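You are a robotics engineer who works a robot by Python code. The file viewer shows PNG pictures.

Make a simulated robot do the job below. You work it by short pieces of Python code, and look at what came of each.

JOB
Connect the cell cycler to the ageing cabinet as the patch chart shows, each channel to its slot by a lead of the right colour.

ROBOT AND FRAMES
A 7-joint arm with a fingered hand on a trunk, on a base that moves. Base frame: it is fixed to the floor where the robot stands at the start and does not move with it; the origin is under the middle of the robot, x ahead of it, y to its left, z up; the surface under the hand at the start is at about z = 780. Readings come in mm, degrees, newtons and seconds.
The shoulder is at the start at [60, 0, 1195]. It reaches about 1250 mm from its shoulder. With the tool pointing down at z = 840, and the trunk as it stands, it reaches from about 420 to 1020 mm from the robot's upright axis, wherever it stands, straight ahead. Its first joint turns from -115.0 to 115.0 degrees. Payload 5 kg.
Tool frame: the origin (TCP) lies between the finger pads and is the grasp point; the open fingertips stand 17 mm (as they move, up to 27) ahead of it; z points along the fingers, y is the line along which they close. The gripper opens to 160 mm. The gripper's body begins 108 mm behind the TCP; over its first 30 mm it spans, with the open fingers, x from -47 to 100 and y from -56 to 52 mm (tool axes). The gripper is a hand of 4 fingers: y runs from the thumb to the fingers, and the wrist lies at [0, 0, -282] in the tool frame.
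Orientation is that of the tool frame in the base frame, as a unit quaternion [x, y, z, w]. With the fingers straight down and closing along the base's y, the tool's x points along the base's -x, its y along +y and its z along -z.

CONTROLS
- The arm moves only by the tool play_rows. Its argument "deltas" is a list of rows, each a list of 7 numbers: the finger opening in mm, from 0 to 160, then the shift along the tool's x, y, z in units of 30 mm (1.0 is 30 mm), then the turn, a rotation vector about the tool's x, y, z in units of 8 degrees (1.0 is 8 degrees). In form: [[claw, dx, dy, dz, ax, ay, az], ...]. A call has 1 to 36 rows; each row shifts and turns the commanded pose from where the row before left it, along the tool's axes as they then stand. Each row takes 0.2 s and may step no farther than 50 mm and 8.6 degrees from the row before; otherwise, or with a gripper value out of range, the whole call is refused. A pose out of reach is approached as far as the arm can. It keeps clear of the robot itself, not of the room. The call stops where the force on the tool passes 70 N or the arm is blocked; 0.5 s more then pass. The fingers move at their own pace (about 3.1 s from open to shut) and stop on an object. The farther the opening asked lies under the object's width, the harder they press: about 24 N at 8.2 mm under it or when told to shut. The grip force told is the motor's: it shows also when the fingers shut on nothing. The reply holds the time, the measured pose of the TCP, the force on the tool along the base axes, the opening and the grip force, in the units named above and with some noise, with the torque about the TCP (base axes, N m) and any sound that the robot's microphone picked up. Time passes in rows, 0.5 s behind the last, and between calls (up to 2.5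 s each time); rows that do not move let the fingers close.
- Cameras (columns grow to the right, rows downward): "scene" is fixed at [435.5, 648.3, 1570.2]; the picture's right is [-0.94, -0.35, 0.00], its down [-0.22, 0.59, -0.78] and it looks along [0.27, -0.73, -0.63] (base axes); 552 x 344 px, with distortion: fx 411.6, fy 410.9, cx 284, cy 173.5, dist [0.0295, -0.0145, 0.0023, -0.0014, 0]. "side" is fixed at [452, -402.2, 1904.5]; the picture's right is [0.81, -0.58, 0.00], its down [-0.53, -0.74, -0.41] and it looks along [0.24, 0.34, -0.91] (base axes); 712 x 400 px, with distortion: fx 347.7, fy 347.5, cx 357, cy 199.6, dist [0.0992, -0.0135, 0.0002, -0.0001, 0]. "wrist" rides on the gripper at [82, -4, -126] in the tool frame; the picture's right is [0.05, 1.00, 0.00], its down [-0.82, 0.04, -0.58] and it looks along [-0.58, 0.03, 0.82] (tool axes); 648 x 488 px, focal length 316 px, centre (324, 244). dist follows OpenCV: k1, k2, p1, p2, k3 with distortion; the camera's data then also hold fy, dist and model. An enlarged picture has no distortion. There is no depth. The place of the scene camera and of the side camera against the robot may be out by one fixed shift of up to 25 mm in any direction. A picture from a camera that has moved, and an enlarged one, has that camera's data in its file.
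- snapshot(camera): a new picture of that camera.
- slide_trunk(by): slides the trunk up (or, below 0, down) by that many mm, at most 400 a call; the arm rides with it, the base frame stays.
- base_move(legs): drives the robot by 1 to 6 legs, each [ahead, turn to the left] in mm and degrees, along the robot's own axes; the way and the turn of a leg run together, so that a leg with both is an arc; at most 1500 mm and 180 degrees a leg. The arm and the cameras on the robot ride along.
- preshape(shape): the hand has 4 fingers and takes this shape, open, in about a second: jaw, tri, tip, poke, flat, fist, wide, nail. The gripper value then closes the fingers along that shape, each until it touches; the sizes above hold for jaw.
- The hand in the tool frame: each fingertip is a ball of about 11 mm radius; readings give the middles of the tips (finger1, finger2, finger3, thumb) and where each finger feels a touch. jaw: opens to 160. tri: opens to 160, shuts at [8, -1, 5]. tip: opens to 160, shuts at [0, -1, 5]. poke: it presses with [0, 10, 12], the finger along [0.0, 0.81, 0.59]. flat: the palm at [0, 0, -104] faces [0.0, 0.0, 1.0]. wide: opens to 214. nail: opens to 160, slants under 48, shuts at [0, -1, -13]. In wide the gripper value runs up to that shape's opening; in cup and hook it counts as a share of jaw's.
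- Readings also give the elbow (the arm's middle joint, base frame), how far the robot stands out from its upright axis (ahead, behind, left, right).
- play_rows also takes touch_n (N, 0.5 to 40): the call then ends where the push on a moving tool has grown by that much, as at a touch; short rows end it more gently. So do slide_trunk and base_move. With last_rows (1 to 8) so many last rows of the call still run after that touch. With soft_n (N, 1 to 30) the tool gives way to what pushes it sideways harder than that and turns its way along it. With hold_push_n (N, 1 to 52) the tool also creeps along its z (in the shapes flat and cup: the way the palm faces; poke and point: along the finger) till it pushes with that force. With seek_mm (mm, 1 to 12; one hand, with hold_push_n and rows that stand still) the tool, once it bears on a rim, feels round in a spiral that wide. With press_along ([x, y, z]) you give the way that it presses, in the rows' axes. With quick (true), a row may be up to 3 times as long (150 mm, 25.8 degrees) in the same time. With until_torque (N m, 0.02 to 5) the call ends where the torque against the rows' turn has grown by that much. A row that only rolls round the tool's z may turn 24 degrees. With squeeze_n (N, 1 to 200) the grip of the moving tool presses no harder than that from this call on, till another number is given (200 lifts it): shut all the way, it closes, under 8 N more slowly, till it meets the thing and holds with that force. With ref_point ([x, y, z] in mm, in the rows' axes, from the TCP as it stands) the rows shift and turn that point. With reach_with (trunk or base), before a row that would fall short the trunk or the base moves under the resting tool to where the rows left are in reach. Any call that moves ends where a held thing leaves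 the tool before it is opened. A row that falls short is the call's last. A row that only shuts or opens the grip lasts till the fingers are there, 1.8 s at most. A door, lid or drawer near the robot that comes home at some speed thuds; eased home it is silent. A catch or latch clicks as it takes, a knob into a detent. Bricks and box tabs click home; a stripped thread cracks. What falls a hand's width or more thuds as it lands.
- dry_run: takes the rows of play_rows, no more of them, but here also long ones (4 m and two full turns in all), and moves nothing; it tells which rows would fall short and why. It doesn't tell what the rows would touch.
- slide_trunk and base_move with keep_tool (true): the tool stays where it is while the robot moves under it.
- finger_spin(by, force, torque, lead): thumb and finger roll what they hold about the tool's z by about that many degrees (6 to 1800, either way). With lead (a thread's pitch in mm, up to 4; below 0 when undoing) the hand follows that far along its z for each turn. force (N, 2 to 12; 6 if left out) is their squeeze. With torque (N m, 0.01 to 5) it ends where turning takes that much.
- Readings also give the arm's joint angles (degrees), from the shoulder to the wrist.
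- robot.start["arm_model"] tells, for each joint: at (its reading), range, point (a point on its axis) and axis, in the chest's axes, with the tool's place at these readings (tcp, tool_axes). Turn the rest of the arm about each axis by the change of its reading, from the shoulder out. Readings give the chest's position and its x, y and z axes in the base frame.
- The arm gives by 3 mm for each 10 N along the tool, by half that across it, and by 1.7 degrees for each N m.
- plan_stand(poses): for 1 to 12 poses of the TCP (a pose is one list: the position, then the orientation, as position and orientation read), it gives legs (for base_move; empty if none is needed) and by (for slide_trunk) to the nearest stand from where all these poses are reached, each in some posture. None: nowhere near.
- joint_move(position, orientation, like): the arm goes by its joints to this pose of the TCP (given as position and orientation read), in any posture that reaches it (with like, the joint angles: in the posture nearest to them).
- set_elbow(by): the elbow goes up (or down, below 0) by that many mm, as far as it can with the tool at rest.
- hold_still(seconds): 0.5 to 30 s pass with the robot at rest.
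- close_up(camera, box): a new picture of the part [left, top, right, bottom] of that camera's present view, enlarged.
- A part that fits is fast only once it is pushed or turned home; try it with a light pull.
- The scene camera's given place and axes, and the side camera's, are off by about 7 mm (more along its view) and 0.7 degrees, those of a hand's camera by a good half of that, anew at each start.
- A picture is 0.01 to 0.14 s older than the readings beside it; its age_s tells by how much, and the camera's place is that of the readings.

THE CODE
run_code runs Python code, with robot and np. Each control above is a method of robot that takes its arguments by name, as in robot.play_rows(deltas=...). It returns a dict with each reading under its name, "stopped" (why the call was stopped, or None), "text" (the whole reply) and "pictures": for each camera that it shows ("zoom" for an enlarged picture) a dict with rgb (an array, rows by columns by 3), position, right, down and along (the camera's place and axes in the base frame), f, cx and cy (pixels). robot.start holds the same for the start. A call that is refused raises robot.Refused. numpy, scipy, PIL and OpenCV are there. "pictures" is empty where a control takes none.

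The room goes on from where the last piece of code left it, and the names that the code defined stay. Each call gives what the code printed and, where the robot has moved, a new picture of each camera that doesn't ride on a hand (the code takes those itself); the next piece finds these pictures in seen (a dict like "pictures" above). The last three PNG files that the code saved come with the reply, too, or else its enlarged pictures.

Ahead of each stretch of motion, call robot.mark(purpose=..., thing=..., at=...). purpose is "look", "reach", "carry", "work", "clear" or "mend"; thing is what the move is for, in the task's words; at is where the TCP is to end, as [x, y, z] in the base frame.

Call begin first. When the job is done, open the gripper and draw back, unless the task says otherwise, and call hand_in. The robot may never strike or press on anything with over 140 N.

Request:
begin()

```text
The code runs in /workdir/runs/start0.
clock: 0.0
position: [638.3, -7.4, 1143.4]
orientation: [0.0, 1.0, 0.0, -0.001]
ft_force: [0.3, -0.1, 0.1]
ft_torque: [0.0, 0.0, 0.04]
grip_width: 160.0
grasp_force: 0.0
shape: jaw
fingertips: [[30.0, 89.4, 7.1], [-0.6, 90.2, 7.7], [-30.2, 89.3, 6.8], [0.1, -91.8, 3.8]]
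joint angles: [21.1, 17.4, 24.1, 109.9, -8.6, 54.4, -83.0]
elbow: [242.8, -47.8, 1658.9]
trunk travel left (down, up): [-550.0, 440.0]
robot x, y, heading: [3.1, -1.0, -0.1]
stands out: [695.0, 310.0, 350.0, 350.0]
chest position: [0.1, -0.4, 1195.9]
chest axes: [[1.0, 0.0, -0.0001], [0.0, 1.0, 0.0], [0.0001, 0.0, 1.0]]
at 0 s; pictures: scene, side
```

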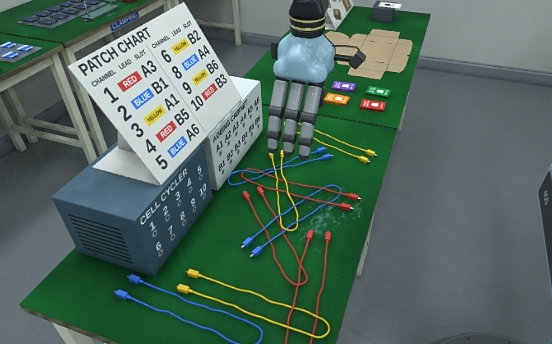

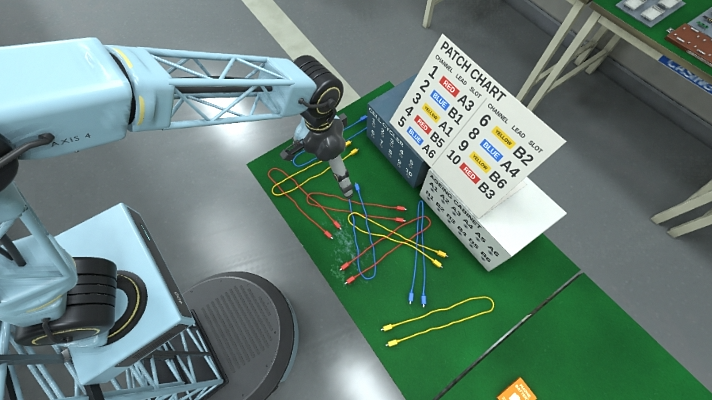

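```python
import numpy as np, cv2
from PIL import Image
print(robot.start.keys())
print(robot.start['arm_model'])
for k,p in robot.start['pictures'].items():
    print(k,{a:b for a,b in p.items() if a!='rgb'})
def cu(cam,box,name=None):
    r=robot.close_up(camera=cam,box=box)
    p=r['pictures']['zoom']
    print(p['rgb'].shape,{a:b for a,b in p.items() if a!='rgb'})
    if name: Image.fromarray(p['rgb']).save(name)
    return p
z1=cu('scene',[60,0,240,190],'z1.png')
z2=cu('scene',[120,80,280,270],'z2.png')
w=robot.snapshot(camera='wrist')['pictures']['wrist']
print({a:b for a,b in w.items() if a!='rgb'})
Image.fromarray(w['rgb']).save('w0.png')
```

```text
dict_keys(['stopped', 'text', 'clock', 'position', 'orientation', 'ft_force', 'ft_torque', 'grip_width', 'grasp_force', 'shape', 'fingertips', 'joint angles', 'elbow', 'trunk travel left (down, up)', 'robot x, y, heading', 'stands out', 'chest position', 'chest axes', 'pictures', 'arm_model'])
{'at': [21.13, 17.44, 24.11, 109.93, -8.6, 54.37, -82.98], 'range': [[-112.0, 112.0], [-18.0, 155.0], [-147.0, 147.0], [2.0, 147.0], [-164.0, 164.0], [-115.0, 115.0], [-172.0, 172.0]], 'point': [[59.9, -0.1, -99.9], [59.9, -0.1, 0.1], [101.8, -16.2, 143.0], [240.9, -51.1, 464.5], [385.3, -39.7, 413.4], [638.1, -8.4, 230.9], [638.1, -8.3, 160.9]], 'axis': [[0.0001, 0.0, -1.0], [0.3605, 0.9328, 0.0001], [0.2794, -0.1081, 0.9541], [-0.0346, 0.9919, 0.1225], [0.8068, 0.1, -0.5823], [-0.1224, 0.9925, 0.0009], [0.0001, 0.0009, -1.0]], 'slides': [False, False, False, False, False, False, False], 'tcp': [638.2, -8.1, -50.8], 'tool_axes': [[-1.0, -0.0001, -0.0001], [-0.0001, 1.0, 0.0009], [0.0001, 0.0009, -1.0]]}
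scene {'position': array([ 435.5,  648.3, 1570.2]), 'right': array([-0.9365, -0.3507,  0.    ]), 'down': array([-0.2204,  0.5886, -0.7778]), 'along': array([ 0.2728, -0.7284, -0.6285]), 'f': 411.6, 'cx': 284.0, 'cy': 173.5, 'fy': 410.9, 'dist': array([ 0.0295, -0.0145,  0.0023, -0.0014,  0.    ]), 'model': 'radial', 'age_s': 0.043}
wrist {'position': array([ 556.4,  -12.5, 1270.3]), 'right': array([-5.180e-02,  9.987e-01,  1.000e-04]), 'down': array([0.8145, 0.0422, 0.5786]), 'along': array([ 0.5779,  0.0301, -0.8156]), 'f': 315.6, 'cx': 324.0, 'cy': 244.0, 'age_s': 0.035}
side {'position': array([ 452. , -402.2, 1904.5]), 'right': array([ 0.8143, -0.5804,  0.    ]), 'down': array([-0.5282, -0.7411, -0.4144]), 'along': array([ 0.2405,  0.3375, -0.9101]), 'f': 347.7, 'cx': 357.0, 'cy': 199.6, 'fy': 347.5, 'dist': array([ 0.0992, -0.0135,  0.0002, -0.0001,  0.    ]), 'model': 'radial', 'age_s': 0.013}
(347, 552, 3) {'position': array([ 435.5,  648.3, 1570.2]), 'right': array([-0.9365, -0.3507,  0.    ]), 'down': array([-0.2204,  0.5886, -0.7778]), 'along': array([ 0.2728, -0.7284, -0.6285]), 'f': 751.4, 'cx': 514.8, 'cy': 316.4, 'age_s': 0.043}
(347, 552, 3) {'position': array([ 435.5,  648.3, 1570.2]), 'right': array([-0.9365, -0.3507,  0.    ]), 'down': array([-0.2204,  0.5886, -0.7778]), 'along': array([ 0.2728, -0.7284, -0.6285]), 'f': 750.7, 'cx': 428.2, 'cy': 170.8, 'age_s': 0.043}
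{'position': array([ 556.4,  -12.5, 1270.3]), 'right': array([-5.180e-02,  9.987e-01,  1.000e-04]), 'down': array([0.8145, 0.0422, 0.5786]), 'along': array([ 0.5779,  0.0301, -0.8156]), 'f': 315.6, 'cx': 324.0, 'cy': 244.0, 'age_s': 0.035}
at 0 s; pictures: z1.png, z2.png, w0.png
```

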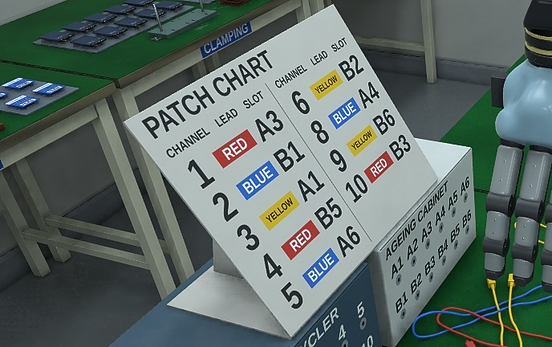

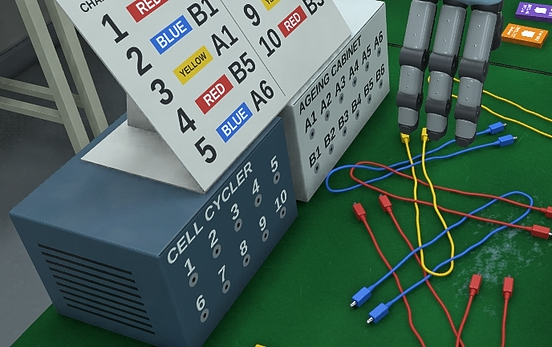

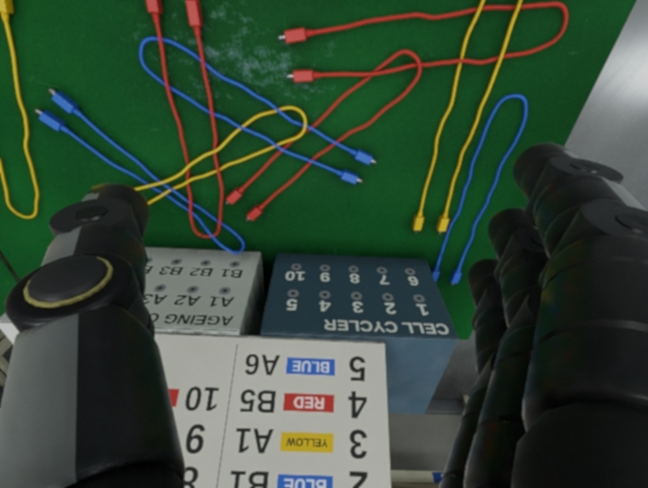

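```python
import time
def cu(cam,box,name=None):
    r=robot.close_up(camera=cam,box=[float(b) for b in box])
    p=r['pictures']['zoom']
    if name: Image.fromarray(p['rgb']).save(name)
    return p
def info(p): return {a:b for a,b in p.items() if a!='rgb'}
t=time.time()
p=cu('side',[360,180,360+118,180+66],'z1.png'); print(p['rgb'].shape,info(p),time.time()-t)
p=cu('scene',[140,180,140+92,180+57],'z2.png'); print(p['rgb'].shape,info(p),time.time()-t)
p=cu('wrist',[270,240,270+162,240+122],'z3.png'); print(p['rgb'].shape,info(p),time.time()-t)
```

```text
(398, 712, 3) {'position': array([ 452. , -402.2, 1904.5]), 'right': array([ 0.8143, -0.5804,  0.    ]), 'down': array([-0.5282, -0.7411, -0.4144]), 'along': array([ 0.2405,  0.3375, -0.9101]), 'f': 2096.2, 'cx': -13.6, 'cy': 118.1, 'age_s': 0.013} 2.0729129314422607
(347, 552, 3) {'position': array([ 435.5,  648.3, 1570.2]), 'right': array([-0.9365, -0.3507,  0.    ]), 'down': array([-0.2204,  0.5886, -0.7778]), 'along': array([ 0.2728, -0.7284, -0.6285]), 'f': 2485.5, 'cx': 865.3, 'cy': -37.7, 'age_s': 0.043} 3.499683141708374
(488, 648, 3) {'position': array([ 556.4,  -12.5, 1270.3]), 'right': array([-5.180e-02,  9.987e-01,  1.000e-04]), 'down': array([0.8145, 0.0422, 0.5786]), 'along': array([ 0.5779,  0.0301, -0.8156]), 'f': 1262.3, 'cx': 216.0, 'cy': 16.0, 'age_s': 0.035} 5.173684120178223
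at 0 s; pictures: z1.png, z2.png, z3.png
```

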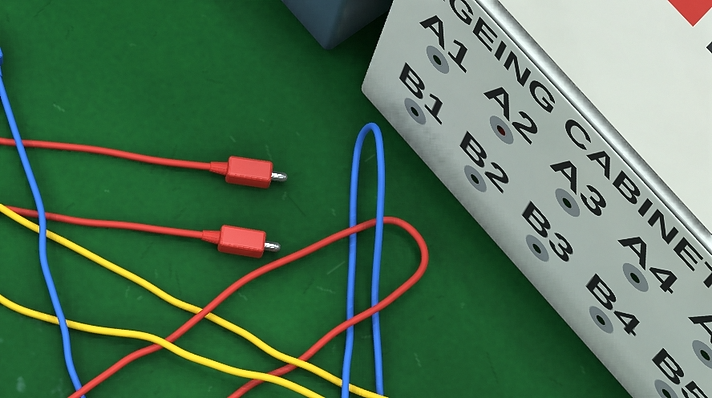

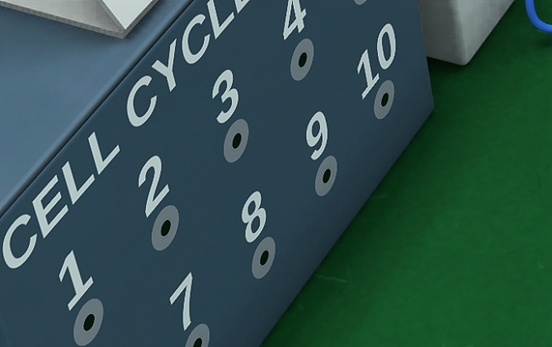

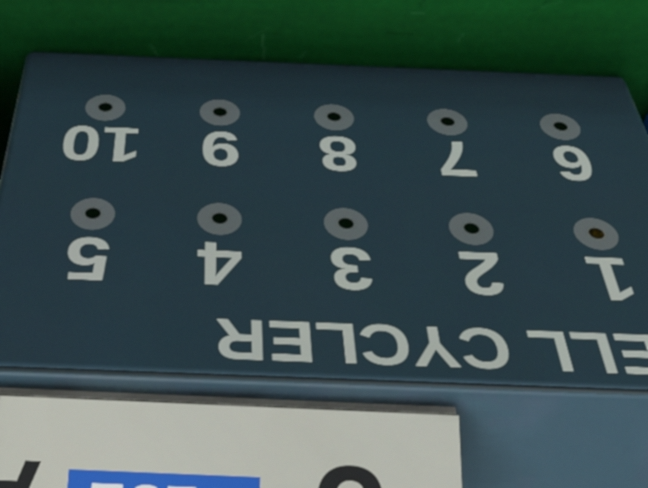

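```python
import datetime
def proj(p,X):
    X=np.asarray(X,float); d=X-p['position']
    z=d@p['along']; x=(d@p['right'])/z; y=(d@p['down'])/z
    if 'dist' in p:
        k1,k2,p1,p2,k3=p['dist']; r2=x*x+y*y; s=1+k1*r2+k2*r2**2+k3*r2**3
        x,y=x*s+2*p1*x*y+p2*(r2+2*x*x), y*s+p1*(r2+2*y*y)+2*p2*x*y
    return np.stack([p['f']*x+p['cx'],p.get('fy',p['f'])*y+p['cy']],-1)
def ray(p,u,v):
    x=(u-p['cx'])/p['f']; y=(v-p['cy'])/p.get('fy',p['f'])
    if 'dist' in p:
        K=np.array([[p['f'],0,p['cx']],[0,p.get('fy',p['f']),p['cy']],[0,0,1]])
        x,y=cv2.undistortPoints(np.array([[[u,v]]],float),K,np.array(p['dist']))[0,0]
    d=p['along']+x*p['right']+y*p['down']; return d/np.linalg.norm(d)
def onz(p,u,v,z):
    d=ray(p,u,v); return p['position']+d*(z-p['position'][2])/d[2]
def tri(obs):
    A=np.zeros((3,3));b=np.zeros(3)
    for p,u,v in obs:
        d=ray(p,u,v);M=np.eye(3)-np.outer(d,d);A+=M;b+=M@p['position']
    X=np.linalg.solve(A,b)
    return X,[np.round(proj(p,X)-[u,v],1) for p,u,v in obs]
def ortho(ps,x0,x1,y0,y1,z,res=1.0):
    # image: up = +x, right = -y
    xs=np.arange(x1,x0,-res); ys=np.arange(y1,y0,-res)
    X=np.stack(list(np.meshgrid(xs,ys,indexing='ij'))+[np.full((len(xs),len(ys)),z)],-1)
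    out=np.zeros(X.shape,np.uint8); best=np.full(X.shape[:2],-1e9)
    for p in ps:
        uv=proj(p,X).astype(np.float32); h,w=p['rgb'].shape[:2]
        m=np.minimum(np.minimum(uv[...,0],w-1-uv[...,0]),np.minimum(uv[...,1],h-1-uv[...,1]))
        m=np.where(((X-p['position'])@p['along'])>0,m,-1)
        im=cv2.remap(p['rgb'],uv[...,0],uv[...,1],cv2.INTER_LINEAR)
        ok=(m>0)&(m>best); out[ok]=im[ok]; best[ok]=m[ok]
    return out
def grid(im,x0,x1,y0,y1,res,step=50):
    im=im.copy()
    for x in range(int(np.ceil(x0/step))*step,int(x1),step):
        r=int((x1-x)/res); cv2.line(im,(0,r),(8,r),(255,255,255),1); cv2.putText(im,str(x),(10,r+4),0,0.4,(255,255,255),1)
    for y in range(int(np.ceil(y0/step))*step,int(y1),step):
        c=int((y1-y)/res); cv2.line(im,(c,0),(c,8),(255,255,255),1); cv2.putText(im,str(y),(c-14,20),0,0.4,(255,255,255),1)
        for x in range(int(np.ceil(x0/step))*step,int(x1),step):
            r=int((x1-x)/res); cv2.circle(im,(c,r),1,(255,255,255),-1)
    return im
side0=[]
for u in (250,380):
    for v in (105,185,265):
        side0.append(cu('side',[u,v,u+160,v+90]))
scene0=[]
for u in (100,240):
    for v in (110,180,250):
        scene0.append(cu('scene',[u,v,u+150,v+93]))
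B=(350,1100,-650,550)
Image.fromarray(grid(ortho(side0,*B,785),*B,1)).save('o1.png')
Image.fromarray(grid(ortho(scene0,*B,785),*B,1)).save('o2.png')
Image.fromarray(grid(ortho([w],*B,785),*B,1)).save('o3.png')
```

```text
at 0 s; pictures: o1.png, o2.png, o3.png
```

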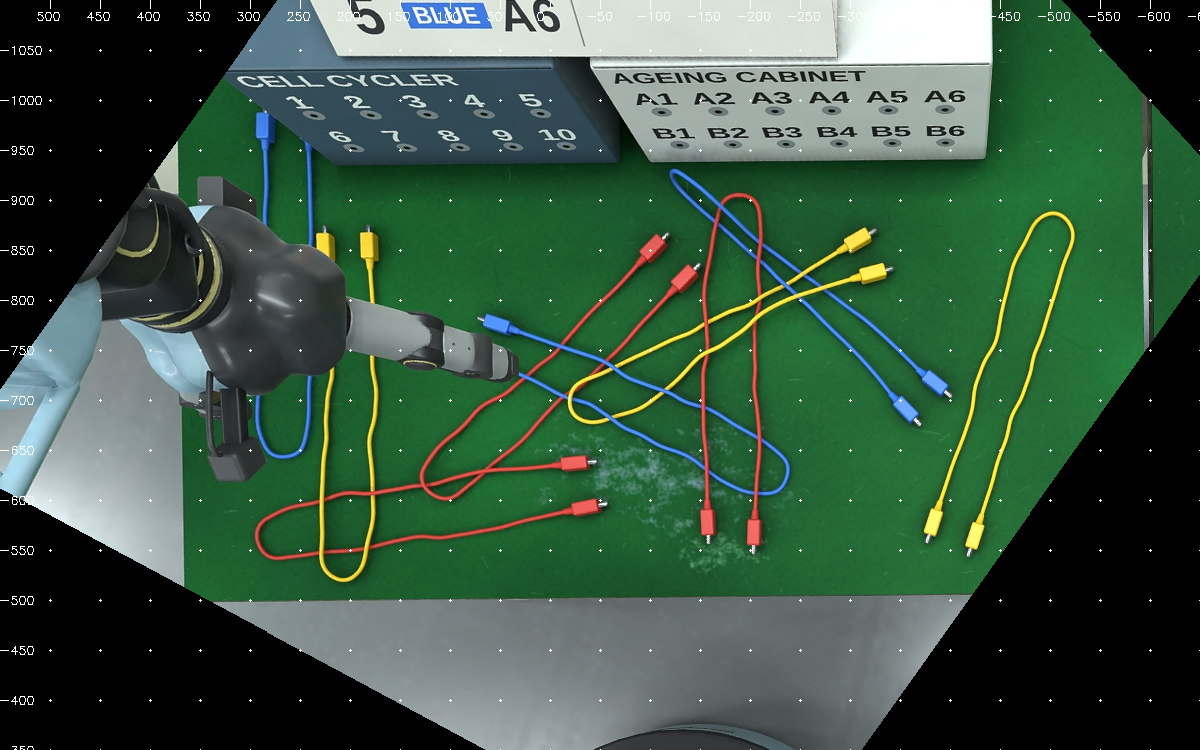

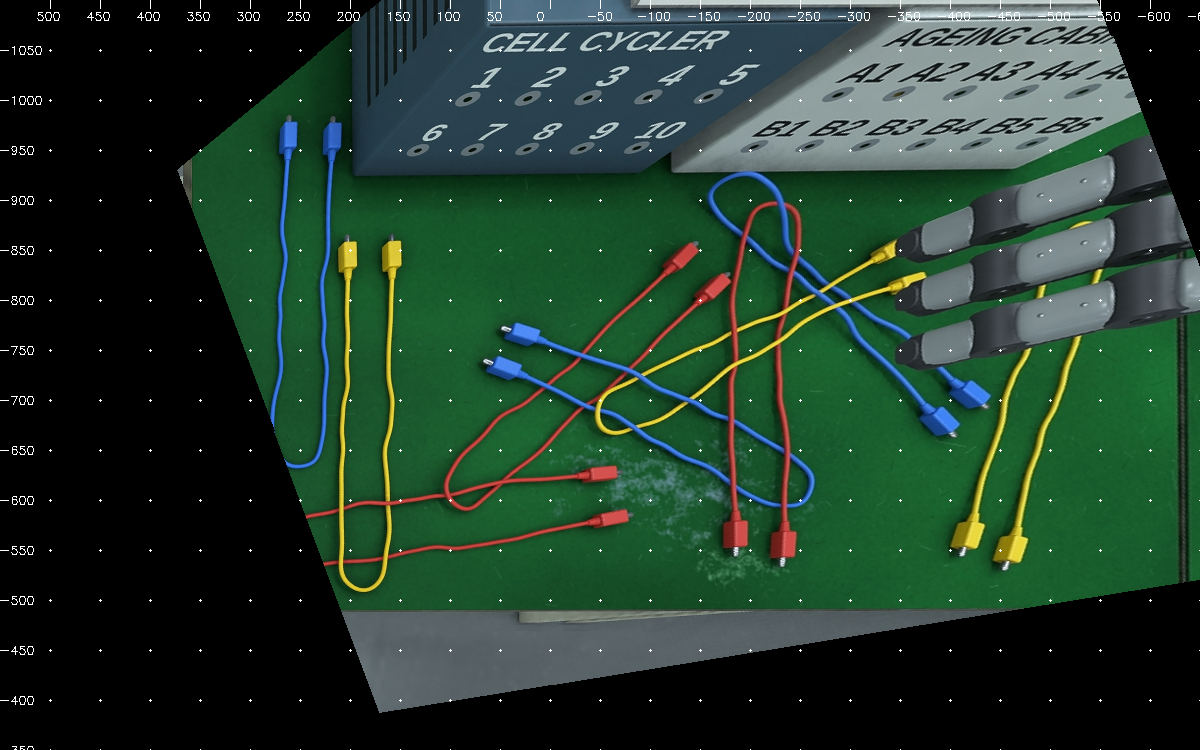

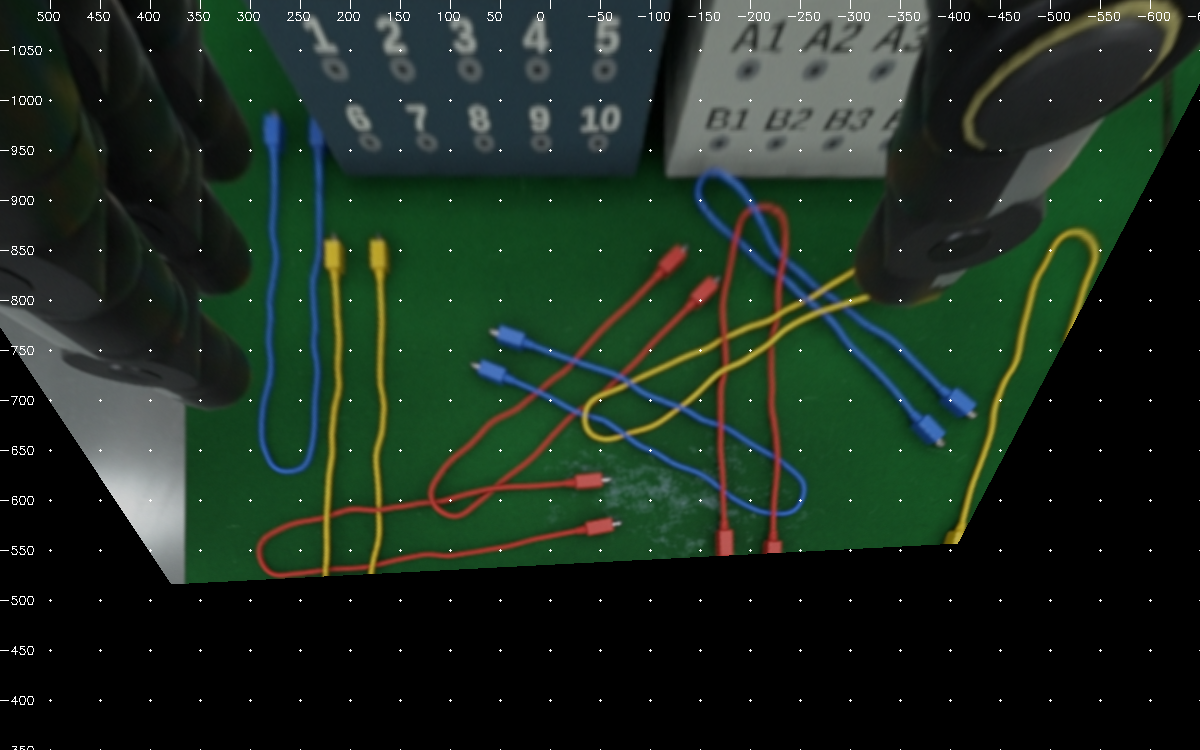

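```python
def cuX(cam,X,zoom=6,name=None,base=None):
    p0=base if base is not None else robot.start['pictures'][cam]
    u,v=proj(p0,X); h,w_=p0['rgb'].shape[:2]
    bw,bh=w_/zoom,h/zoom
    u=min(max(u,bw/2),w_-bw/2); v=min(max(v,bh/2),h-bh/2)
    return cu(cam,[u-bw/2,v-bh/2,u+bw/2,v+bh/2],name)
def orthox(ps,x,y0,y1,z0,z1,res=0.5):
    zs=np.arange(z1,z0,-res); ys=np.arange(y1,y0,-res)
    Z,Y=np.meshgrid(zs,ys,indexing='ij'); X=np.stack([np.full(Z.shape,float(x)),Y,Z],-1)
    out=np.zeros(X.shape,np.uint8); best=np.full(X.shape[:2],-1e9)
    for p in ps:
        uv=proj(p,X).astype(np.float32); h,w=p['rgb'].shape[:2]
        m=np.minimum(np.minimum(uv[...,0],w-1-uv[...,0]),np.minimum(uv[...,1],h-1-uv[...,1]))
        im=cv2.remap(p['rgb'],uv[...,0],uv[...,1],cv2.INTER_LINEAR)
        ok=(m>0)&(m>best); out[ok]=im[ok]; best[ok]=m[ok]
    return out
W0=[cuX('wrist',[925,y,860],4) for y in (110,0,-150)]
SD0=[cuX('side',[935,y,860],6) for y in (80,-200,-330)]
SC0=[cuX('scene',[925,y,860],6) for y in (130,0,-200,-350)]
ims=[orthox(ps,925,-480,230,760,960,0.6) for ps in (W0,SD0,SC0)]
Image.fromarray(np.vstack(ims)).save('o1.png')
```

```text
at 0 s; pictures: o1.png
```

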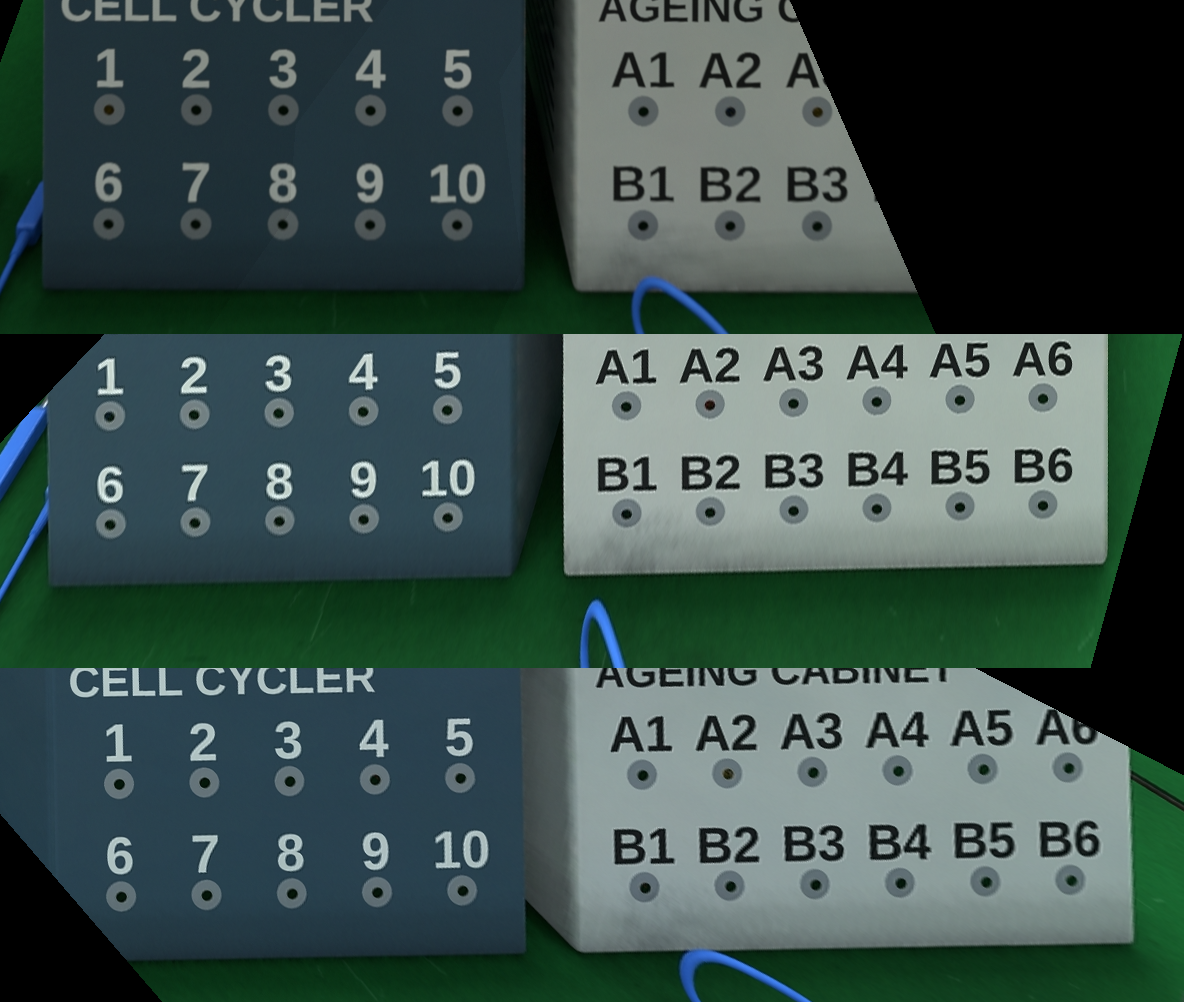

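```python
from scipy.optimize import least_squares
from scipy.spatial.transform import Rotation as Rot
names=[str(i) for i in range(1,11)]+['A%d'%i for i in range(1,7)]+['B%d'%i for i in range(1,7)]
def patch(p,C,half=14,res=0.2,ex=np.array([0,-1.,0]),ey=np.array([0,0,-1.])):
    a=np.arange(-half,half+1e-6,res); A,Bv=np.meshgrid(a,a)
    X=np.asarray(C,float)+A[...,None]*ex+Bv[...,None]*ey
    uv=proj(p,X).astype(np.float32); h,w=p['rgb'].shape[:2]
    ok=(uv[...,0]>0)&(uv[...,0]<w-1)&(uv[...,1]>0)&(uv[...,1]<h-1)
    return cv2.remap(p['rgb'],uv[...,0],uv[...,1],cv2.INTER_LINEAR),ok
def ringfit(p,C,R=9.0):
    # returns point on plane x=C[0] of the ring centre, score
    C=np.array(C,float)
    for it in range(3):
        ang=np.linspace(0,2*np.pi,48,endpoint=False); rr=np.arange(R-3.5,R+3.5,0.1)
        X=C+rr[None,:,None]*np.stack([0*ang,np.cos(ang),np.sin(ang)],-1)[:,None,:]
        uv=proj(p,X).astype(np.float32); h,w=p['rgb'].shape[:2]
        if uv[...,0].min()<0 or uv[...,1].min()<0 or uv[...,0].max()>w-1 or uv[...,1].max()>h-1: return None
        g=cv2.remap(p['rgb'].astype(np.float32).mean(-1),uv[...,0],uv[...,1],cv2.INTER_CUBIC)
        g=cv2.GaussianBlur(g,(0,0),sigmaX=3,sigmaY=0.01); d=np.gradient(g,axis=1)
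        sg=np.sign(np.median(g[:,-8:].mean(1)-g[:,:8].mean(1))); d=np.clip(d*sg,0,None)**2
        k=d.argmax(1); r=np.array([ (d[i,max(k[i]-8,0):k[i]+9]*rr[max(k[i]-8,0):k[i]+9]).sum()/(d[i,max(k[i]-8,0):k[i]+9].sum()+1e-9) for i in range(len(ang))])
        f=least_squares(lambda q:q[0]+q[1]*np.cos(ang)+q[2]*np.sin(ang)-r,[R,0,0],loss='cauchy',f_scale=0.2)
        C=C+[0,f.x[1],f.x[2]]
    return C,f.x[0],np.median(np.abs(f.fun))
def pix2yz(c,r): return 230-0.6*c, 960-0.6*(r%334)
guess={}
def setg(key,c1,r1,c5,r5,c6,r6,a1,ra1,a6,ra6,rb1,n=6):
    g={}
    for i in range(5):
        c=c1+(c5-c1)*i/4; r=r1+(r5-r1)*i/4
        g[str(i+1)]=pix2yz(c,r); g[str(i+6)]=pix2yz(c+c6-c1,r+r6-r1)
    for i in range(n):
        c=a1+(a6-a1)*i/(n-1); r=ra1+(ra6-ra1)*i/(n-1)
        g['A%d'%(i+1)]=pix2yz(c,r); g['B%d'%(i+1)]=pix2yz(c+c6-c1,r+rb1-ra1)
    guess[key]=g
setg('wrist',109,109,457,111,108,224,643,111,817,112,226,3)
setg('side',109,415,447,410,110,524,626,406,1043,398,514)
setg('scene',119,784,460,778,121,896,642,775,1069,768,887)
obs0=[]
for key,ps in (('wrist',W0),('side',SD0),('scene',SC0)):
    for n,(y,z) in guess[key].items():
        for p in ps:
            r=ringfit(p,[925,y,z])
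            if r is not None and r[2]<0.25:
                obs0.append((key,n,p,proj(p,r[0]))); print(key,n,np.round(r[0],2),round(r[1],2),round(r[2],2)); break
```

```text
wrist 1 [925.   164.66 894.58] 9.24 0.03
wrist 6 [925.   165.   826.05] 9.28 0.04
wrist 2 [925.   112.39 894.41] 9.23 0.03
wrist 7 [925.  112.7 825.9] 9.24 0.03
wrist 3 [925.    60.23 894.23] 9.18 0.05
wrist 8 [925.    60.5  825.73] 9.22 0.08
wrist 4 [925.     7.9  894.05] 9.23 0.04
wrist 9 [925.     8.15 825.57] 9.27 0.04
wrist 5 [925.   -44.24 893.87] 9.19 0.03
wrist 10 [925.   -43.98 825.41] 9.21 0.08
wrist A1 [ 925.   -155.71  893.62] 9.06 0.02
wrist B1 [ 925.   -155.5   825.16] 9.06 0.03
wrist A2 [ 925.   -207.86  893.43] 9.06 0.04
wrist B2 [ 925.   -207.66  825.01] 9.04 0.03
wrist B3 [ 925.   -259.9   824.86] 8.98 0.04
side 1 [925.   164.25 911.15] 8.73 0.09
side 6 [925.   163.75 846.35] 8.72 0.1
side 2 [925.   113.41 912.16] 8.72 0.06
side 7 [925.   113.02 847.38] 8.73 0.09
side 3 [925.    62.79 913.09] 8.68 0.06
side 8 [925.    62.42 848.4 ] 8.65 0.07
side 4 [925.    12.14 914.05] 8.71 0.07
side 9 [925.    11.82 849.42] 8.69 0.07
side 5 [925.   -38.31 915.03] 8.65 0.06
side 10 [925.   -38.6  850.52] 8.64 0.07
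side A1 [ 925.   -145.66  917.25] 8.68 0.07
side B1 [ 925.   -145.83  852.79] 8.67 0.09
side A2 [ 925.   -195.79  918.23] 8.67 0.09
side B2 [ 925.   -195.93  853.83] 8.64 0.1
side A3 [ 925.   -245.9   919.16] 8.61 0.07
side B3 [ 925.   -246.03  854.87] 8.61 0.07
side A4 [ 925.   -295.86  920.09] 8.62 0.06
side B4 [ 925.   -295.9   855.86] 8.59 0.07
side A5 [ 925.   -345.71  921.19] 8.64 0.07
side B5 [ 925.   -345.76  857.04] 8.61 0.07
side A6 [ 925.   -395.47  922.1 ] 8.62 0.09
side B6 [ 925.   -395.46  858.04] 8.6 0.09
scene 1 [925.   158.86 890.75] 8.96 0.03
scene 6 [925.   157.61 823.21] 8.98 0.03
scene 2 [925.   107.65 891.67] 8.98 0.04
scene 7 [925.   106.41 824.16] 8.99 0.03
scene 3 [925.    56.62 892.45] 8.92 0.06
scene 8 [925.    55.25 825.12] 8.92 0.06
scene 4 [925.     5.38 893.45] 8.96 0.04
scene 9 [925.     4.08 825.88] 8.96 0.05
scene 5 [925.   -45.69 894.42] 8.92 0.08
scene 10 [925.   -46.97 826.88] 8.92 0.06
scene A1 [ 925.   -154.91  896.27] 8.95 0.05
scene B1 [ 925.   -156.35  828.79] 8.99 0.04
scene A2 [ 925.   -206.02  897.16] 8.98 0.05
scene B2 [ 925.   -207.46  829.68] 8.97 0.06
scene A3 [ 925.   -257.16  898.07] 8.91 0.09
scene B3 [ 925.   -258.61  830.63] 8.91 0.07
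scene A4 [ 925.   -308.2   898.85] 8.95 0.07
scene B4 [ 925.   -309.6   831.58] 8.93 0.06
scene A5 [ 925.   -359.26  899.74] 8.99 0.06
scene B5 [ 925.   -360.77  832.48] 8.98 0.05
scene A6 [ 925.   -410.29  900.62] 8.94 0.05
scene B6 [ 925.   -411.84  833.21] 8.94 0.05
at 0 s; pictures: none, as the robot has not moved
```

```python
a=cuX('wrist',[600,-45,788],6,'z1.png')
b=cuX('scene',[555,-205,788],6,'z2.png')
c=cuX('wrist',[845,192,788],6,'z3.png')
```

```text
at 0 s; pictures: z1.png, z2.png, z3.png
```

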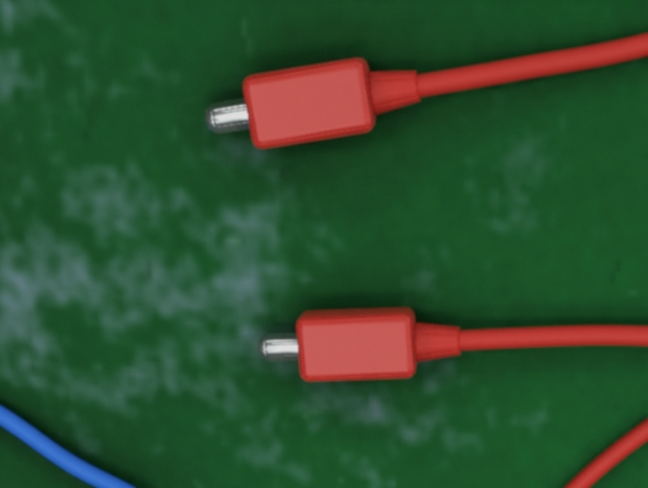

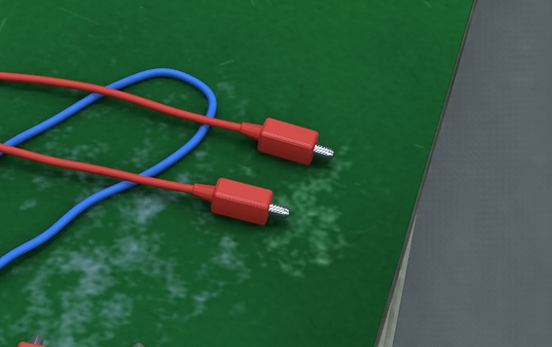

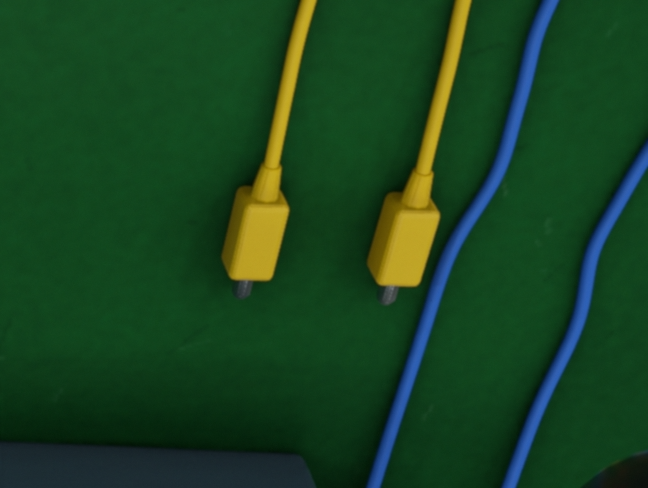

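```python
# rough plug guesses from the wrist map: x,y,yaw(deg; way the pin points)
PL={'Bl1a':(968,277,0),'Bl1b':(967,232,0),'Y1a':(846,217,0),'Y1b':(846,172,0),
'R1a':(620,-39,-88),'R1b':(575,-49,-80),'R2a':(842,-121,-45),'R2b':(809,-155,-45),
'Bl2a':(764,40,75),'Bl2b':(729,59,72),'Y2a':(850,-328,-62),'Y2b':(816,-342,-78),
'R3a':(558,-175,180),'R3b':(548,-223,180),'Bl3a':(698,-410,-130),'Bl3b':(671,-380,-135),
'Y3a':(560,-405,165),'Y3b':(546,-446,165)}
PV={}
for lead in ['Bl1','Y1','R1','R2','Bl2','Y2','R3','Bl3','Y3']:
    c=(np.array(PL[lead+'a'][:2])+PL[lead+'b'][:2])/2
    PV[lead]={}
    for cam,off in (('wrist',(0,0)),('side',(14,17)),('scene',(5,-11))):
        if cam=='wrist' and lead in('Y2','Y3'): continue
        PV[lead][cam]=cuX(cam,[c[0]+off[0],c[1]+off[1],787],6 if cam!='wrist' else 5)
def colmask(rgb,col):
    f=rgb.astype(np.float32); r,g,b=f[...,0],f[...,1],f[...,2]; s=r+g+b+15
    if col=='R': return (r-np.maximum(g,b))/s-0.02
    if col=='Y': return np.minimum((r-b)/s-0.15,(g-b)/s-0.08)
    if col=='B': return (b-g)/s-0.02
rows=[]
for cam in ('wrist','side','scene'):
    row=[]
    for lead in PV:
        if cam in PV[lead]:
            p=PV[lead][cam]; im=cv2.resize(p['rgb'],None,fx=0.5,fy=0.5,interpolation=cv2.INTER_AREA); h,w_=im.shape[:2]
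            row.append(im[h//2-80:h//2+80,w_//2-80:w_//2+80])
        else: row.append(np.zeros((160,160,3),np.uint8))
    rows.append(np.hstack(row))
Image.fromarray(np.vstack(rows)).save('o1.png')
```

```text
at 0 s; pictures: o1.png
```

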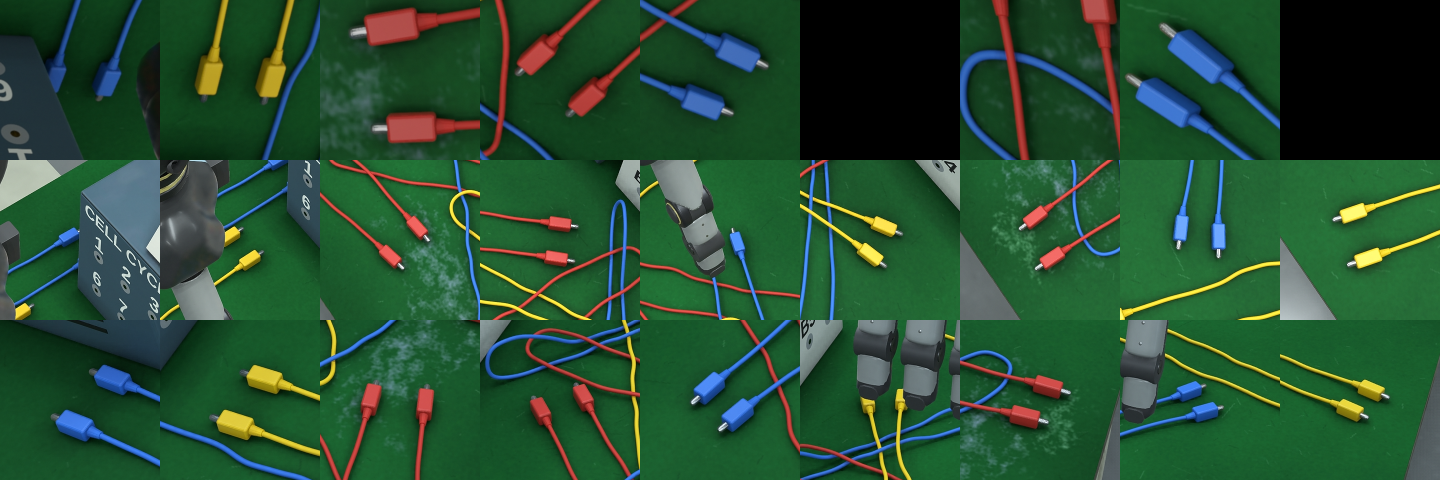

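```python
from scipy.spatial import ConvexHull
def score(rgb,col):
    f=rgb.astype(np.float32); r,g,b=f[...,0],f[...,1],f[...,2]
    return {'R':r-0.8*g-0.2*b,'Y':r-0.8*b,'B':b-0.5*g-0.5*r}[col]
DIM=np.array([26.,15.,14.]); RC=1.5
SG=np.array([[i,j,k] for i in(-1,1) for j in(-1,1) for k in(-1,1)],float)
def hull2d(p,C,R,dim):
    X=C+(SG*(dim/2-RC))@R.T; uv=proj(p,X); h=ConvexHull(uv).vertices
    return uv[h], RC*p['f']/((C-p['position'])@p['along'])
def sdist(P,poly):
    a=poly; b=np.roll(poly,-1,0); e=b-a
    t=np.clip(((P[:,None]-a)*e).sum(-1)/(e*e).sum(-1),0,1)
    d=np.linalg.norm(P[:,None]-a-t[...,None]*e,axis=-1).min(1)
    ins=((e[:,0]*(P[:,None,1]-a[:,1])-e[:,1]*(P[:,None,0]-a[:,0]))>0).all(1)
    return np.where(ins,-d,d)
def edges(p,C,R,dim,col,rng_mm=2.0,minc=25):
    poly,r=hull2d(p,C,R,dim); s=cv2.GaussianBlur(score(p['rgb'],col),(0,0),0.7); pxmm=r/RC
    P=[];N=[]
    for a,b in zip(poly,np.roll(poly,-1,0)):
        e=b-a;L=np.linalg.norm(e); n=np.array([e[1],-e[0]])/L; k=max(int(L/pxmm/1.0),1)
        for t in (np.arange(k)+.5)/k: P.append(a+t*e+n*r);N.append(n)
    P=np.array(P);N=np.array(N)
    # drop points by relief and pin
    keep=np.ones(len(P),bool)
    for x0,x1,rad in((-dim[0]/2,-dim[0]/2-12,4.8),(dim[0]/2,dim[0]/2+9,3.6)):
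        q=proj(p,C+np.linspace(x0,x1,12)[:,None]*R[:,0])
        keep&=np.linalg.norm(P[:,None]-q,axis=-1).min(1)>rad*pxmm
    P=P[keep];N=N[keep]
    ts=np.arange(-rng_mm*pxmm-2,rng_mm*pxmm+2,0.25); Q=(P[:,None]+ts[:,None]*N[:,None]).astype(np.float32)
    g=cv2.remap(s,Q[...,0],Q[...,1],cv2.INTER_CUBIC,borderMode=cv2.BORDER_REPLICATE)
    out=[]
    for i in range(len(P)):
        gi=g[i]; lo=gi[-4:].mean(); hi=gi.max()
        if hi-lo<minc: continue
        d=np.clip(-np.gradient(gi),0,None)
        # outermost strong edge
        ks=[k for k in range(1,len(d)-1) if d[k]>=d[k-1] and d[k]>=d[k+1] and d[k]>0.45*d.max()]
        if not ks: continue
        k=ks[-1]; a=max(k-5,0); wv=d[a:k+6]**2; out.append(P[i]+N[i]*(wv*ts[a:k+6]).sum()/wv.sum())
    return np.array(out).reshape(-1,2)
def Rz(a): return Rot.from_euler('z',a,degrees=True).as_matrix()
def blob(p,col,X,rad_mm=30):
    pxmm=p['f']/((np.array(X)-p['position'])@p['along'])
    m=(colmask(p['rgb'],col)>0).astype(np.uint8); k=int(9.5*pxmm)|1
    m=cv2.morphologyEx(m,cv2.MORPH_OPEN,cv2.getStructuringElement(cv2.MORPH_ELLIPSE,(k,k)))
    n,lab,st,cen=cv2.connectedComponentsWithStats(m)
    if n<2: return None
    d=np.linalg.norm(cen[1:]-proj(p,X),axis=1); i=d.argmin()
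    return cen[i+1] if d[i]<rad_mm*pxmm else None
def fitflat(p,col,x,y,yaw,z=787,dim=None,useblob=True):
    dim=DIM if dim is None else dim
    if useblob:
        c=blob(p,col,[x,y,z])
        if c is None: return None
        x,y=onz(p,c[0],c[1],z)[:2]
    q=np.array([x,y,yaw],float)
    for rng in (3.5,2.5,1.5,1.2):
        E=edges(p,np.array([q[0],q[1],z]),Rz(q[2]),dim,col,rng)
        if len(E)<12: return None
        def res(q):
            poly,r=hull2d(p,np.array([q[0],q[1],z]),Rz(q[2]),dim); return (sdist(E,poly)-r)/(r/RC)
        f=least_squares(res,q,loss='cauchy',f_scale=0.4,diff_step=None,x_scale=[1,1,4]); q=f.x
    return q,E,np.median(np.abs(f.fun))
skip={('Bl1b','wrist'),('Bl1b','side'),('Y1a','side'),('Bl2b','side'),('Y2a','scene'),('Y2b','scene'),('R3a','wrist'),('R3b','wrist')}
PO=[]
for n,(x,y,yaw) in PL.items():
    for cam,off in (('wrist',(0,0)),('side',(14,17)),('scene',(5,-11))):
        if cam not in PV[n[:-1]] or (n,cam) in skip: continue
        p=PV[n[:-1]][cam]; r=fitflat(p,n[0],x+off[0],y+off[1],yaw)
        if r is None: print(n,cam,None); continue
        print(n,cam,np.round(r[0],1),len(r[1]),round(r[2],2)); PO.append((n,cam,p,r[0],r[1]))
```

```text
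Bl1a wrist [9.654e+02 2.754e+02 2.000e-01] 59 0.38
Bl1a side None
Bl1a scene [961.1 263.2  -9.3] 51 0.28
Bl1b scene [960.1 219.4  -9.6] 52 0.38
Y1a wrist [842.8 215.6   3.7] 61 0.41
Y1a scene [842.1 204.1  -8.8] 47 0.39
Y1b wrist [843.  170.9   3.7] 58 0.36
Y1b side [853.2 181.2   2. ] 46 0.17
Y1b scene [842.8 160.1  -9.2] 50 0.41
R1a wrist [619.3 -37.6 -87.5] 57 0.47
R1a side [636.6 -25.7 -91.9] 53 0.73
R1a scene [625.7 -46.7 -80.1] 56 0.52
R1b wrist [574.2 -48.5 -78.2] 57 0.37
R1b side [592.6 -36.6 -85.5] 53 0.56
R1b scene [581.4 -57.1 -77.8] 54 0.71
R2a wrist [ 837.8 -119.8  -42.3] 58 0.55
R2a side [ 851.8 -103.1  -45.3] 60 0.28
R2a scene [ 841.  -127.8  -50.6] 52 0.47
R2b wrist [ 806.6 -151.4  -43.1] 57 0.37
R2b side [ 821.7 -134.3  -45.5] 60 0.24
R2b scene [ 810.8 -159.7  -51.6] 49 0.39
Bl2a wrist [762.1  39.5  74.6] 59 0.51
Bl2a side [775.9  50.7  70. ] 54 0.44
Bl2a scene [765.   29.9  80.6] 50 0.47
Bl2b wrist [728.4  58.2  67.3] 59 0.32
Bl2b scene [731.5  48.   77.5] 51 0.41
Y2a side [ 858.1 -308.   -59.6] 46 0.15
Y2b side [ 824.9 -322.9  -75.8] 37 0.05
R3a side [ 578.  -157.1  182.8] 54 0.34
R3a scene [ 566.  -183.7  179.7] 63 0.25
R3b side [ 567.9 -203.6  178.1] 55 0.48
R3b scene [ 555.3 -228.8  176. ] 62 0.2
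Bl3a wrist [ 697.9 -406.1 -129.6] 78 0.27
Bl3a side [ 716.6 -384.8 -134.9] 56 0.74
Bl3a scene [ 705.2 -416.3 -120.3] 55 0.51
Bl3b wrist [ 671.2 -376.3 -136.4] 71 0.26
Bl3b side [ 689.9 -354.9 -136.4] 58 0.38
Bl3b scene [ 678.5 -386.3 -126.9] 57 0.49
Y3a side [ 577.9 -383.   168.5] 52 0.81
Y3a scene [ 564.6 -412.6  161.1] 56 0.27
Y3b side [ 564.3 -424.4  167.5] 57 0.8
Y3b scene [ 550.5 -457.   170.6] 60 0.74
at 0 s; pictures: none, as the robot has not moved
```

```python
np.set_printoptions(suppress=True,linewidth=160,precision=2)
def adj(p,c):
    # c: 3 shift (camera axes), 3 rotvec deg (camera axes)
    A=np.stack([p['right'],p['down'],p['along']],1); U,_,Vt=np.linalg.svd(A); A=U@Vt
    A2=A@Rot.from_rotvec(np.radians(c[3:6])).as_matrix()
    q=dict(p); q['position']=p['position']+A@c[:3]; q['right'],q['down'],q['along']=A2.T; return q
def sockpos(g,n):
    # g: x,y of ch1, z top, yaw, pitch_y, pitch_z, x,y of A1, yaw2, dz2
    if n[0] in 'AB': i=int(n[1:])-1; row=n[0]=='B'; x,y,yaw,dz=g[6],g[7],g[8],g[9]
    else: i=(int(n)-1)%5; row=int(n)>5; x,y,yaw,dz=g[0],g[1],g[3],0
    a=np.radians(yaw); return np.array([x+i*g[4]*np.sin(a),y-i*g[4]*np.cos(a),g[2]+dz-row*g[5]])
pn=list(PL); cams=['wrist','side','scene']
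PO=[o for o in PO if o[0][:2]!='Y2']
def unpack(v):
    return {c:v[6*i:6*i+6] for i,c in enumerate(cams)},v[18:28],v[28],v[29:32],v[32:35],v[35:].reshape(-1,3)
v0=np.concatenate([np.zeros(18),[925,164,894,0,52,68,925,-156,0,0],[780],DIM,np.zeros(3),np.array([PL[n] for n in pn],float).ravel()])
def resid(v):
    cc,g,zt,dim,sh,pl=unpack(v); r=[]
    for c in cams:
        p0=robot.start['pictures'][c]; A=np.stack([p0['right'],p0['down'],p0['along']],1)
        if c=='wrist': r+=list(cc[c][:3]/2.5)+list(cc[c][3:]/0.25)
        else: r+=list((cc[c][:3]-A.T@sh)/[4,4,6])+list(cc[c][3:]/0.45)
    r+=list(sh/12)+[(zt-780)/5,g[9]/0.3]
    for key,n,p,uv in obs0: r+=list((proj(adj(p,cc[key]),sockpos(g,n))-uv)/0.4)
    for n,cam,p,q,E in PO:
        x,y,yaw=pl[pn.index(n)]
        poly,rr=hull2d(adj(p,cc[cam]),np.array([x,y,zt+dim[2]/2]),Rz(yaw),dim); r+=list((sdist(E,poly)-rr)/2.0)
    r+=list(((pl-np.array([PL[n] for n in pn]))/50).ravel())
    return np.array(r)
v=v0.copy()
for it in range(3):
    f=least_squares(resid,v,loss='soft_l1' if it else 'linear',max_nfev=15,x_scale='jac'); v=f.x
    cc,g,zt,dim,sh,pl=unpack(v); print(f.cost,cc,g,zt,dim,sh)
    PO=[(n,cam,p,q,edges(adj(p,cc[cam]),np.array([*pl[pn.index(n)][:2],zt+dim[2]/2]),Rz(pl[pn.index(n)][2]),dim,n[0],2.0)) for n,cam,p,q,E in PO]
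print({n:pl[i] for i,n in enumerate(pn)})
```

```text
90.17726352166657 {'wrist': array([ 0.31, -1.08,  2.55, -0.16, -0.1 , -0.29]), 'side': array([ -3.21,  10.05, -20.38,  -0.24,  -0.09,   0.43]), 'scene': array([ 10.99, -12.42,  -7.8 ,  -0.7 ,  -0.41,   0.34])} [ 921.21  162.18  897.31    0.22   51.52   67.37  922.27 -153.85    0.2     0.28] 788.7230724461916 [26.14 13.55 12.6 ] [-10.13  -8.9   12.14]
74.04179754198594 {'wrist': array([ 0.24, -0.49,  1.9 , -0.17, -0.09, -0.31]), 'side': array([ -2.88,   9.33, -19.41,  -0.24,  -0.11,   0.41]), 'scene': array([ 11.66, -13.5 ,  -6.51,  -0.69,  -0.44,   0.33])} [ 920.43  161.79  899.2     0.25   51.4    67.2   921.65 -153.45    0.23    0.3 ] 790.8732954045804 [26.06 13.5  12.49] [-9.95 -9.36 12.66]
74.56597287169785 {'wrist': array([ 0.24, -0.49,  1.9 , -0.18, -0.09, -0.31]), 'side': array([ -2.84,   9.16, -19.44,  -0.24,  -0.12,   0.41]), 'scene': array([ 11.54, -13.53,  -6.51,  -0.69,  -0.44,   0.33])} [ 920.46  161.82  899.23    0.25   51.39   67.2   921.66 -153.43    0.23    0.28] 790.9162617501086 [26.06 13.5  12.47] [-9.84 -9.29 12.73]
{'Bl1a': array([956.69, 268.05,  -2.37]), 'Bl1b': array([955.34, 224.53,  -2.62]), 'Y1a': array([837.05, 209.18,   0.94]), 'Y1b': array([837.57, 165.58,   0.97]), 'R1a': array([620.14, -38.44, -84.91]), 'R1b': array([576.08, -49.04, -79.22]), 'R2a': array([ 834.21, -118.1 ,  -45.18]), 'R2b': array([ 803.92, -149.15,  -46.17]), 'Bl2a': array([759.18,  37.23,  71.47]), 'Bl2b': array([725.7 ,  55.22,  68.34]), 'Y2a': array([ 850., -328.,  -62.]), 'Y2b': array([ 816., -342.,  -78.]), 'R3a': array([ 560.48, -170.65,  181.07]), 'R3b': array([ 550.08, -217.08,  177.21]), 'Bl3a': array([ 698.18, -398.54, -129.56]), 'Bl3b': array([ 671.93, -369.26, -136.58]), 'Y3a': array([ 559.08, -396.06,  161.79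]), 'Y3b': array([ 545.34, -437.36,  161.87])}
at 0 s; pictures: none, as the robot has not moved
```

```python
CAL0=dict(cc=cc,g=g.copy(),zt=zt,dim=dim.copy(),pl={n:pl[i].copy() for i,n in enumerate(pn)})
robot.mark(purpose='reach',thing='yellow lead, plug for channel 6',at=[837,166,797])
r=robot.preshape(shape='nail'); print(r['text'])
w1=robot.snapshot(camera='wrist')['pictures']['wrist']; Image.fromarray(w1['rgb']).save('w1.png')
a=cuX('scene',[638,0,1200],2.2,'z1.png'); b=cuX('side',[638,0,1200],3,'z2.png')
```

```text
clock: 0.9
position: [638.3, -7.4, 1143.4]
orientation: [0.0, 1.0, 0.001, -0.001]
ft_force: [0.0, -0.1, 0.8]
ft_torque: [0.0, 0.02, -0.02]
grip_width: 160.0
grasp_force: 0.0
shape: nail
fingertips: [[29.9, 123.5, -13.5], [-0.6, 90.2, 7.7], [-29.3, 122.7, -13.9], [-0.5, -92.9, 4.0]]
joint angles: [21.1, 17.4, 24.1, 109.9, -8.6, 54.4, -83.0]
elbow: [242.8, -47.8, 1658.9]
trunk travel left (down, up): [-550.0, 440.0]
robot x, y, heading: [3.1, -1.0, -0.1]
stands out: [695.0, 310.0, 350.0, 350.0]
chest position: [0.1, -0.4, 1195.9]
chest axes: [[1.0, 0.0, -0.0001], [0.0, 1.0, -0.0001], [0.0001, 0.0001, 1.0]]
at 1 s; pictures: scene, side, w1.png, z1.png, z2.png
```

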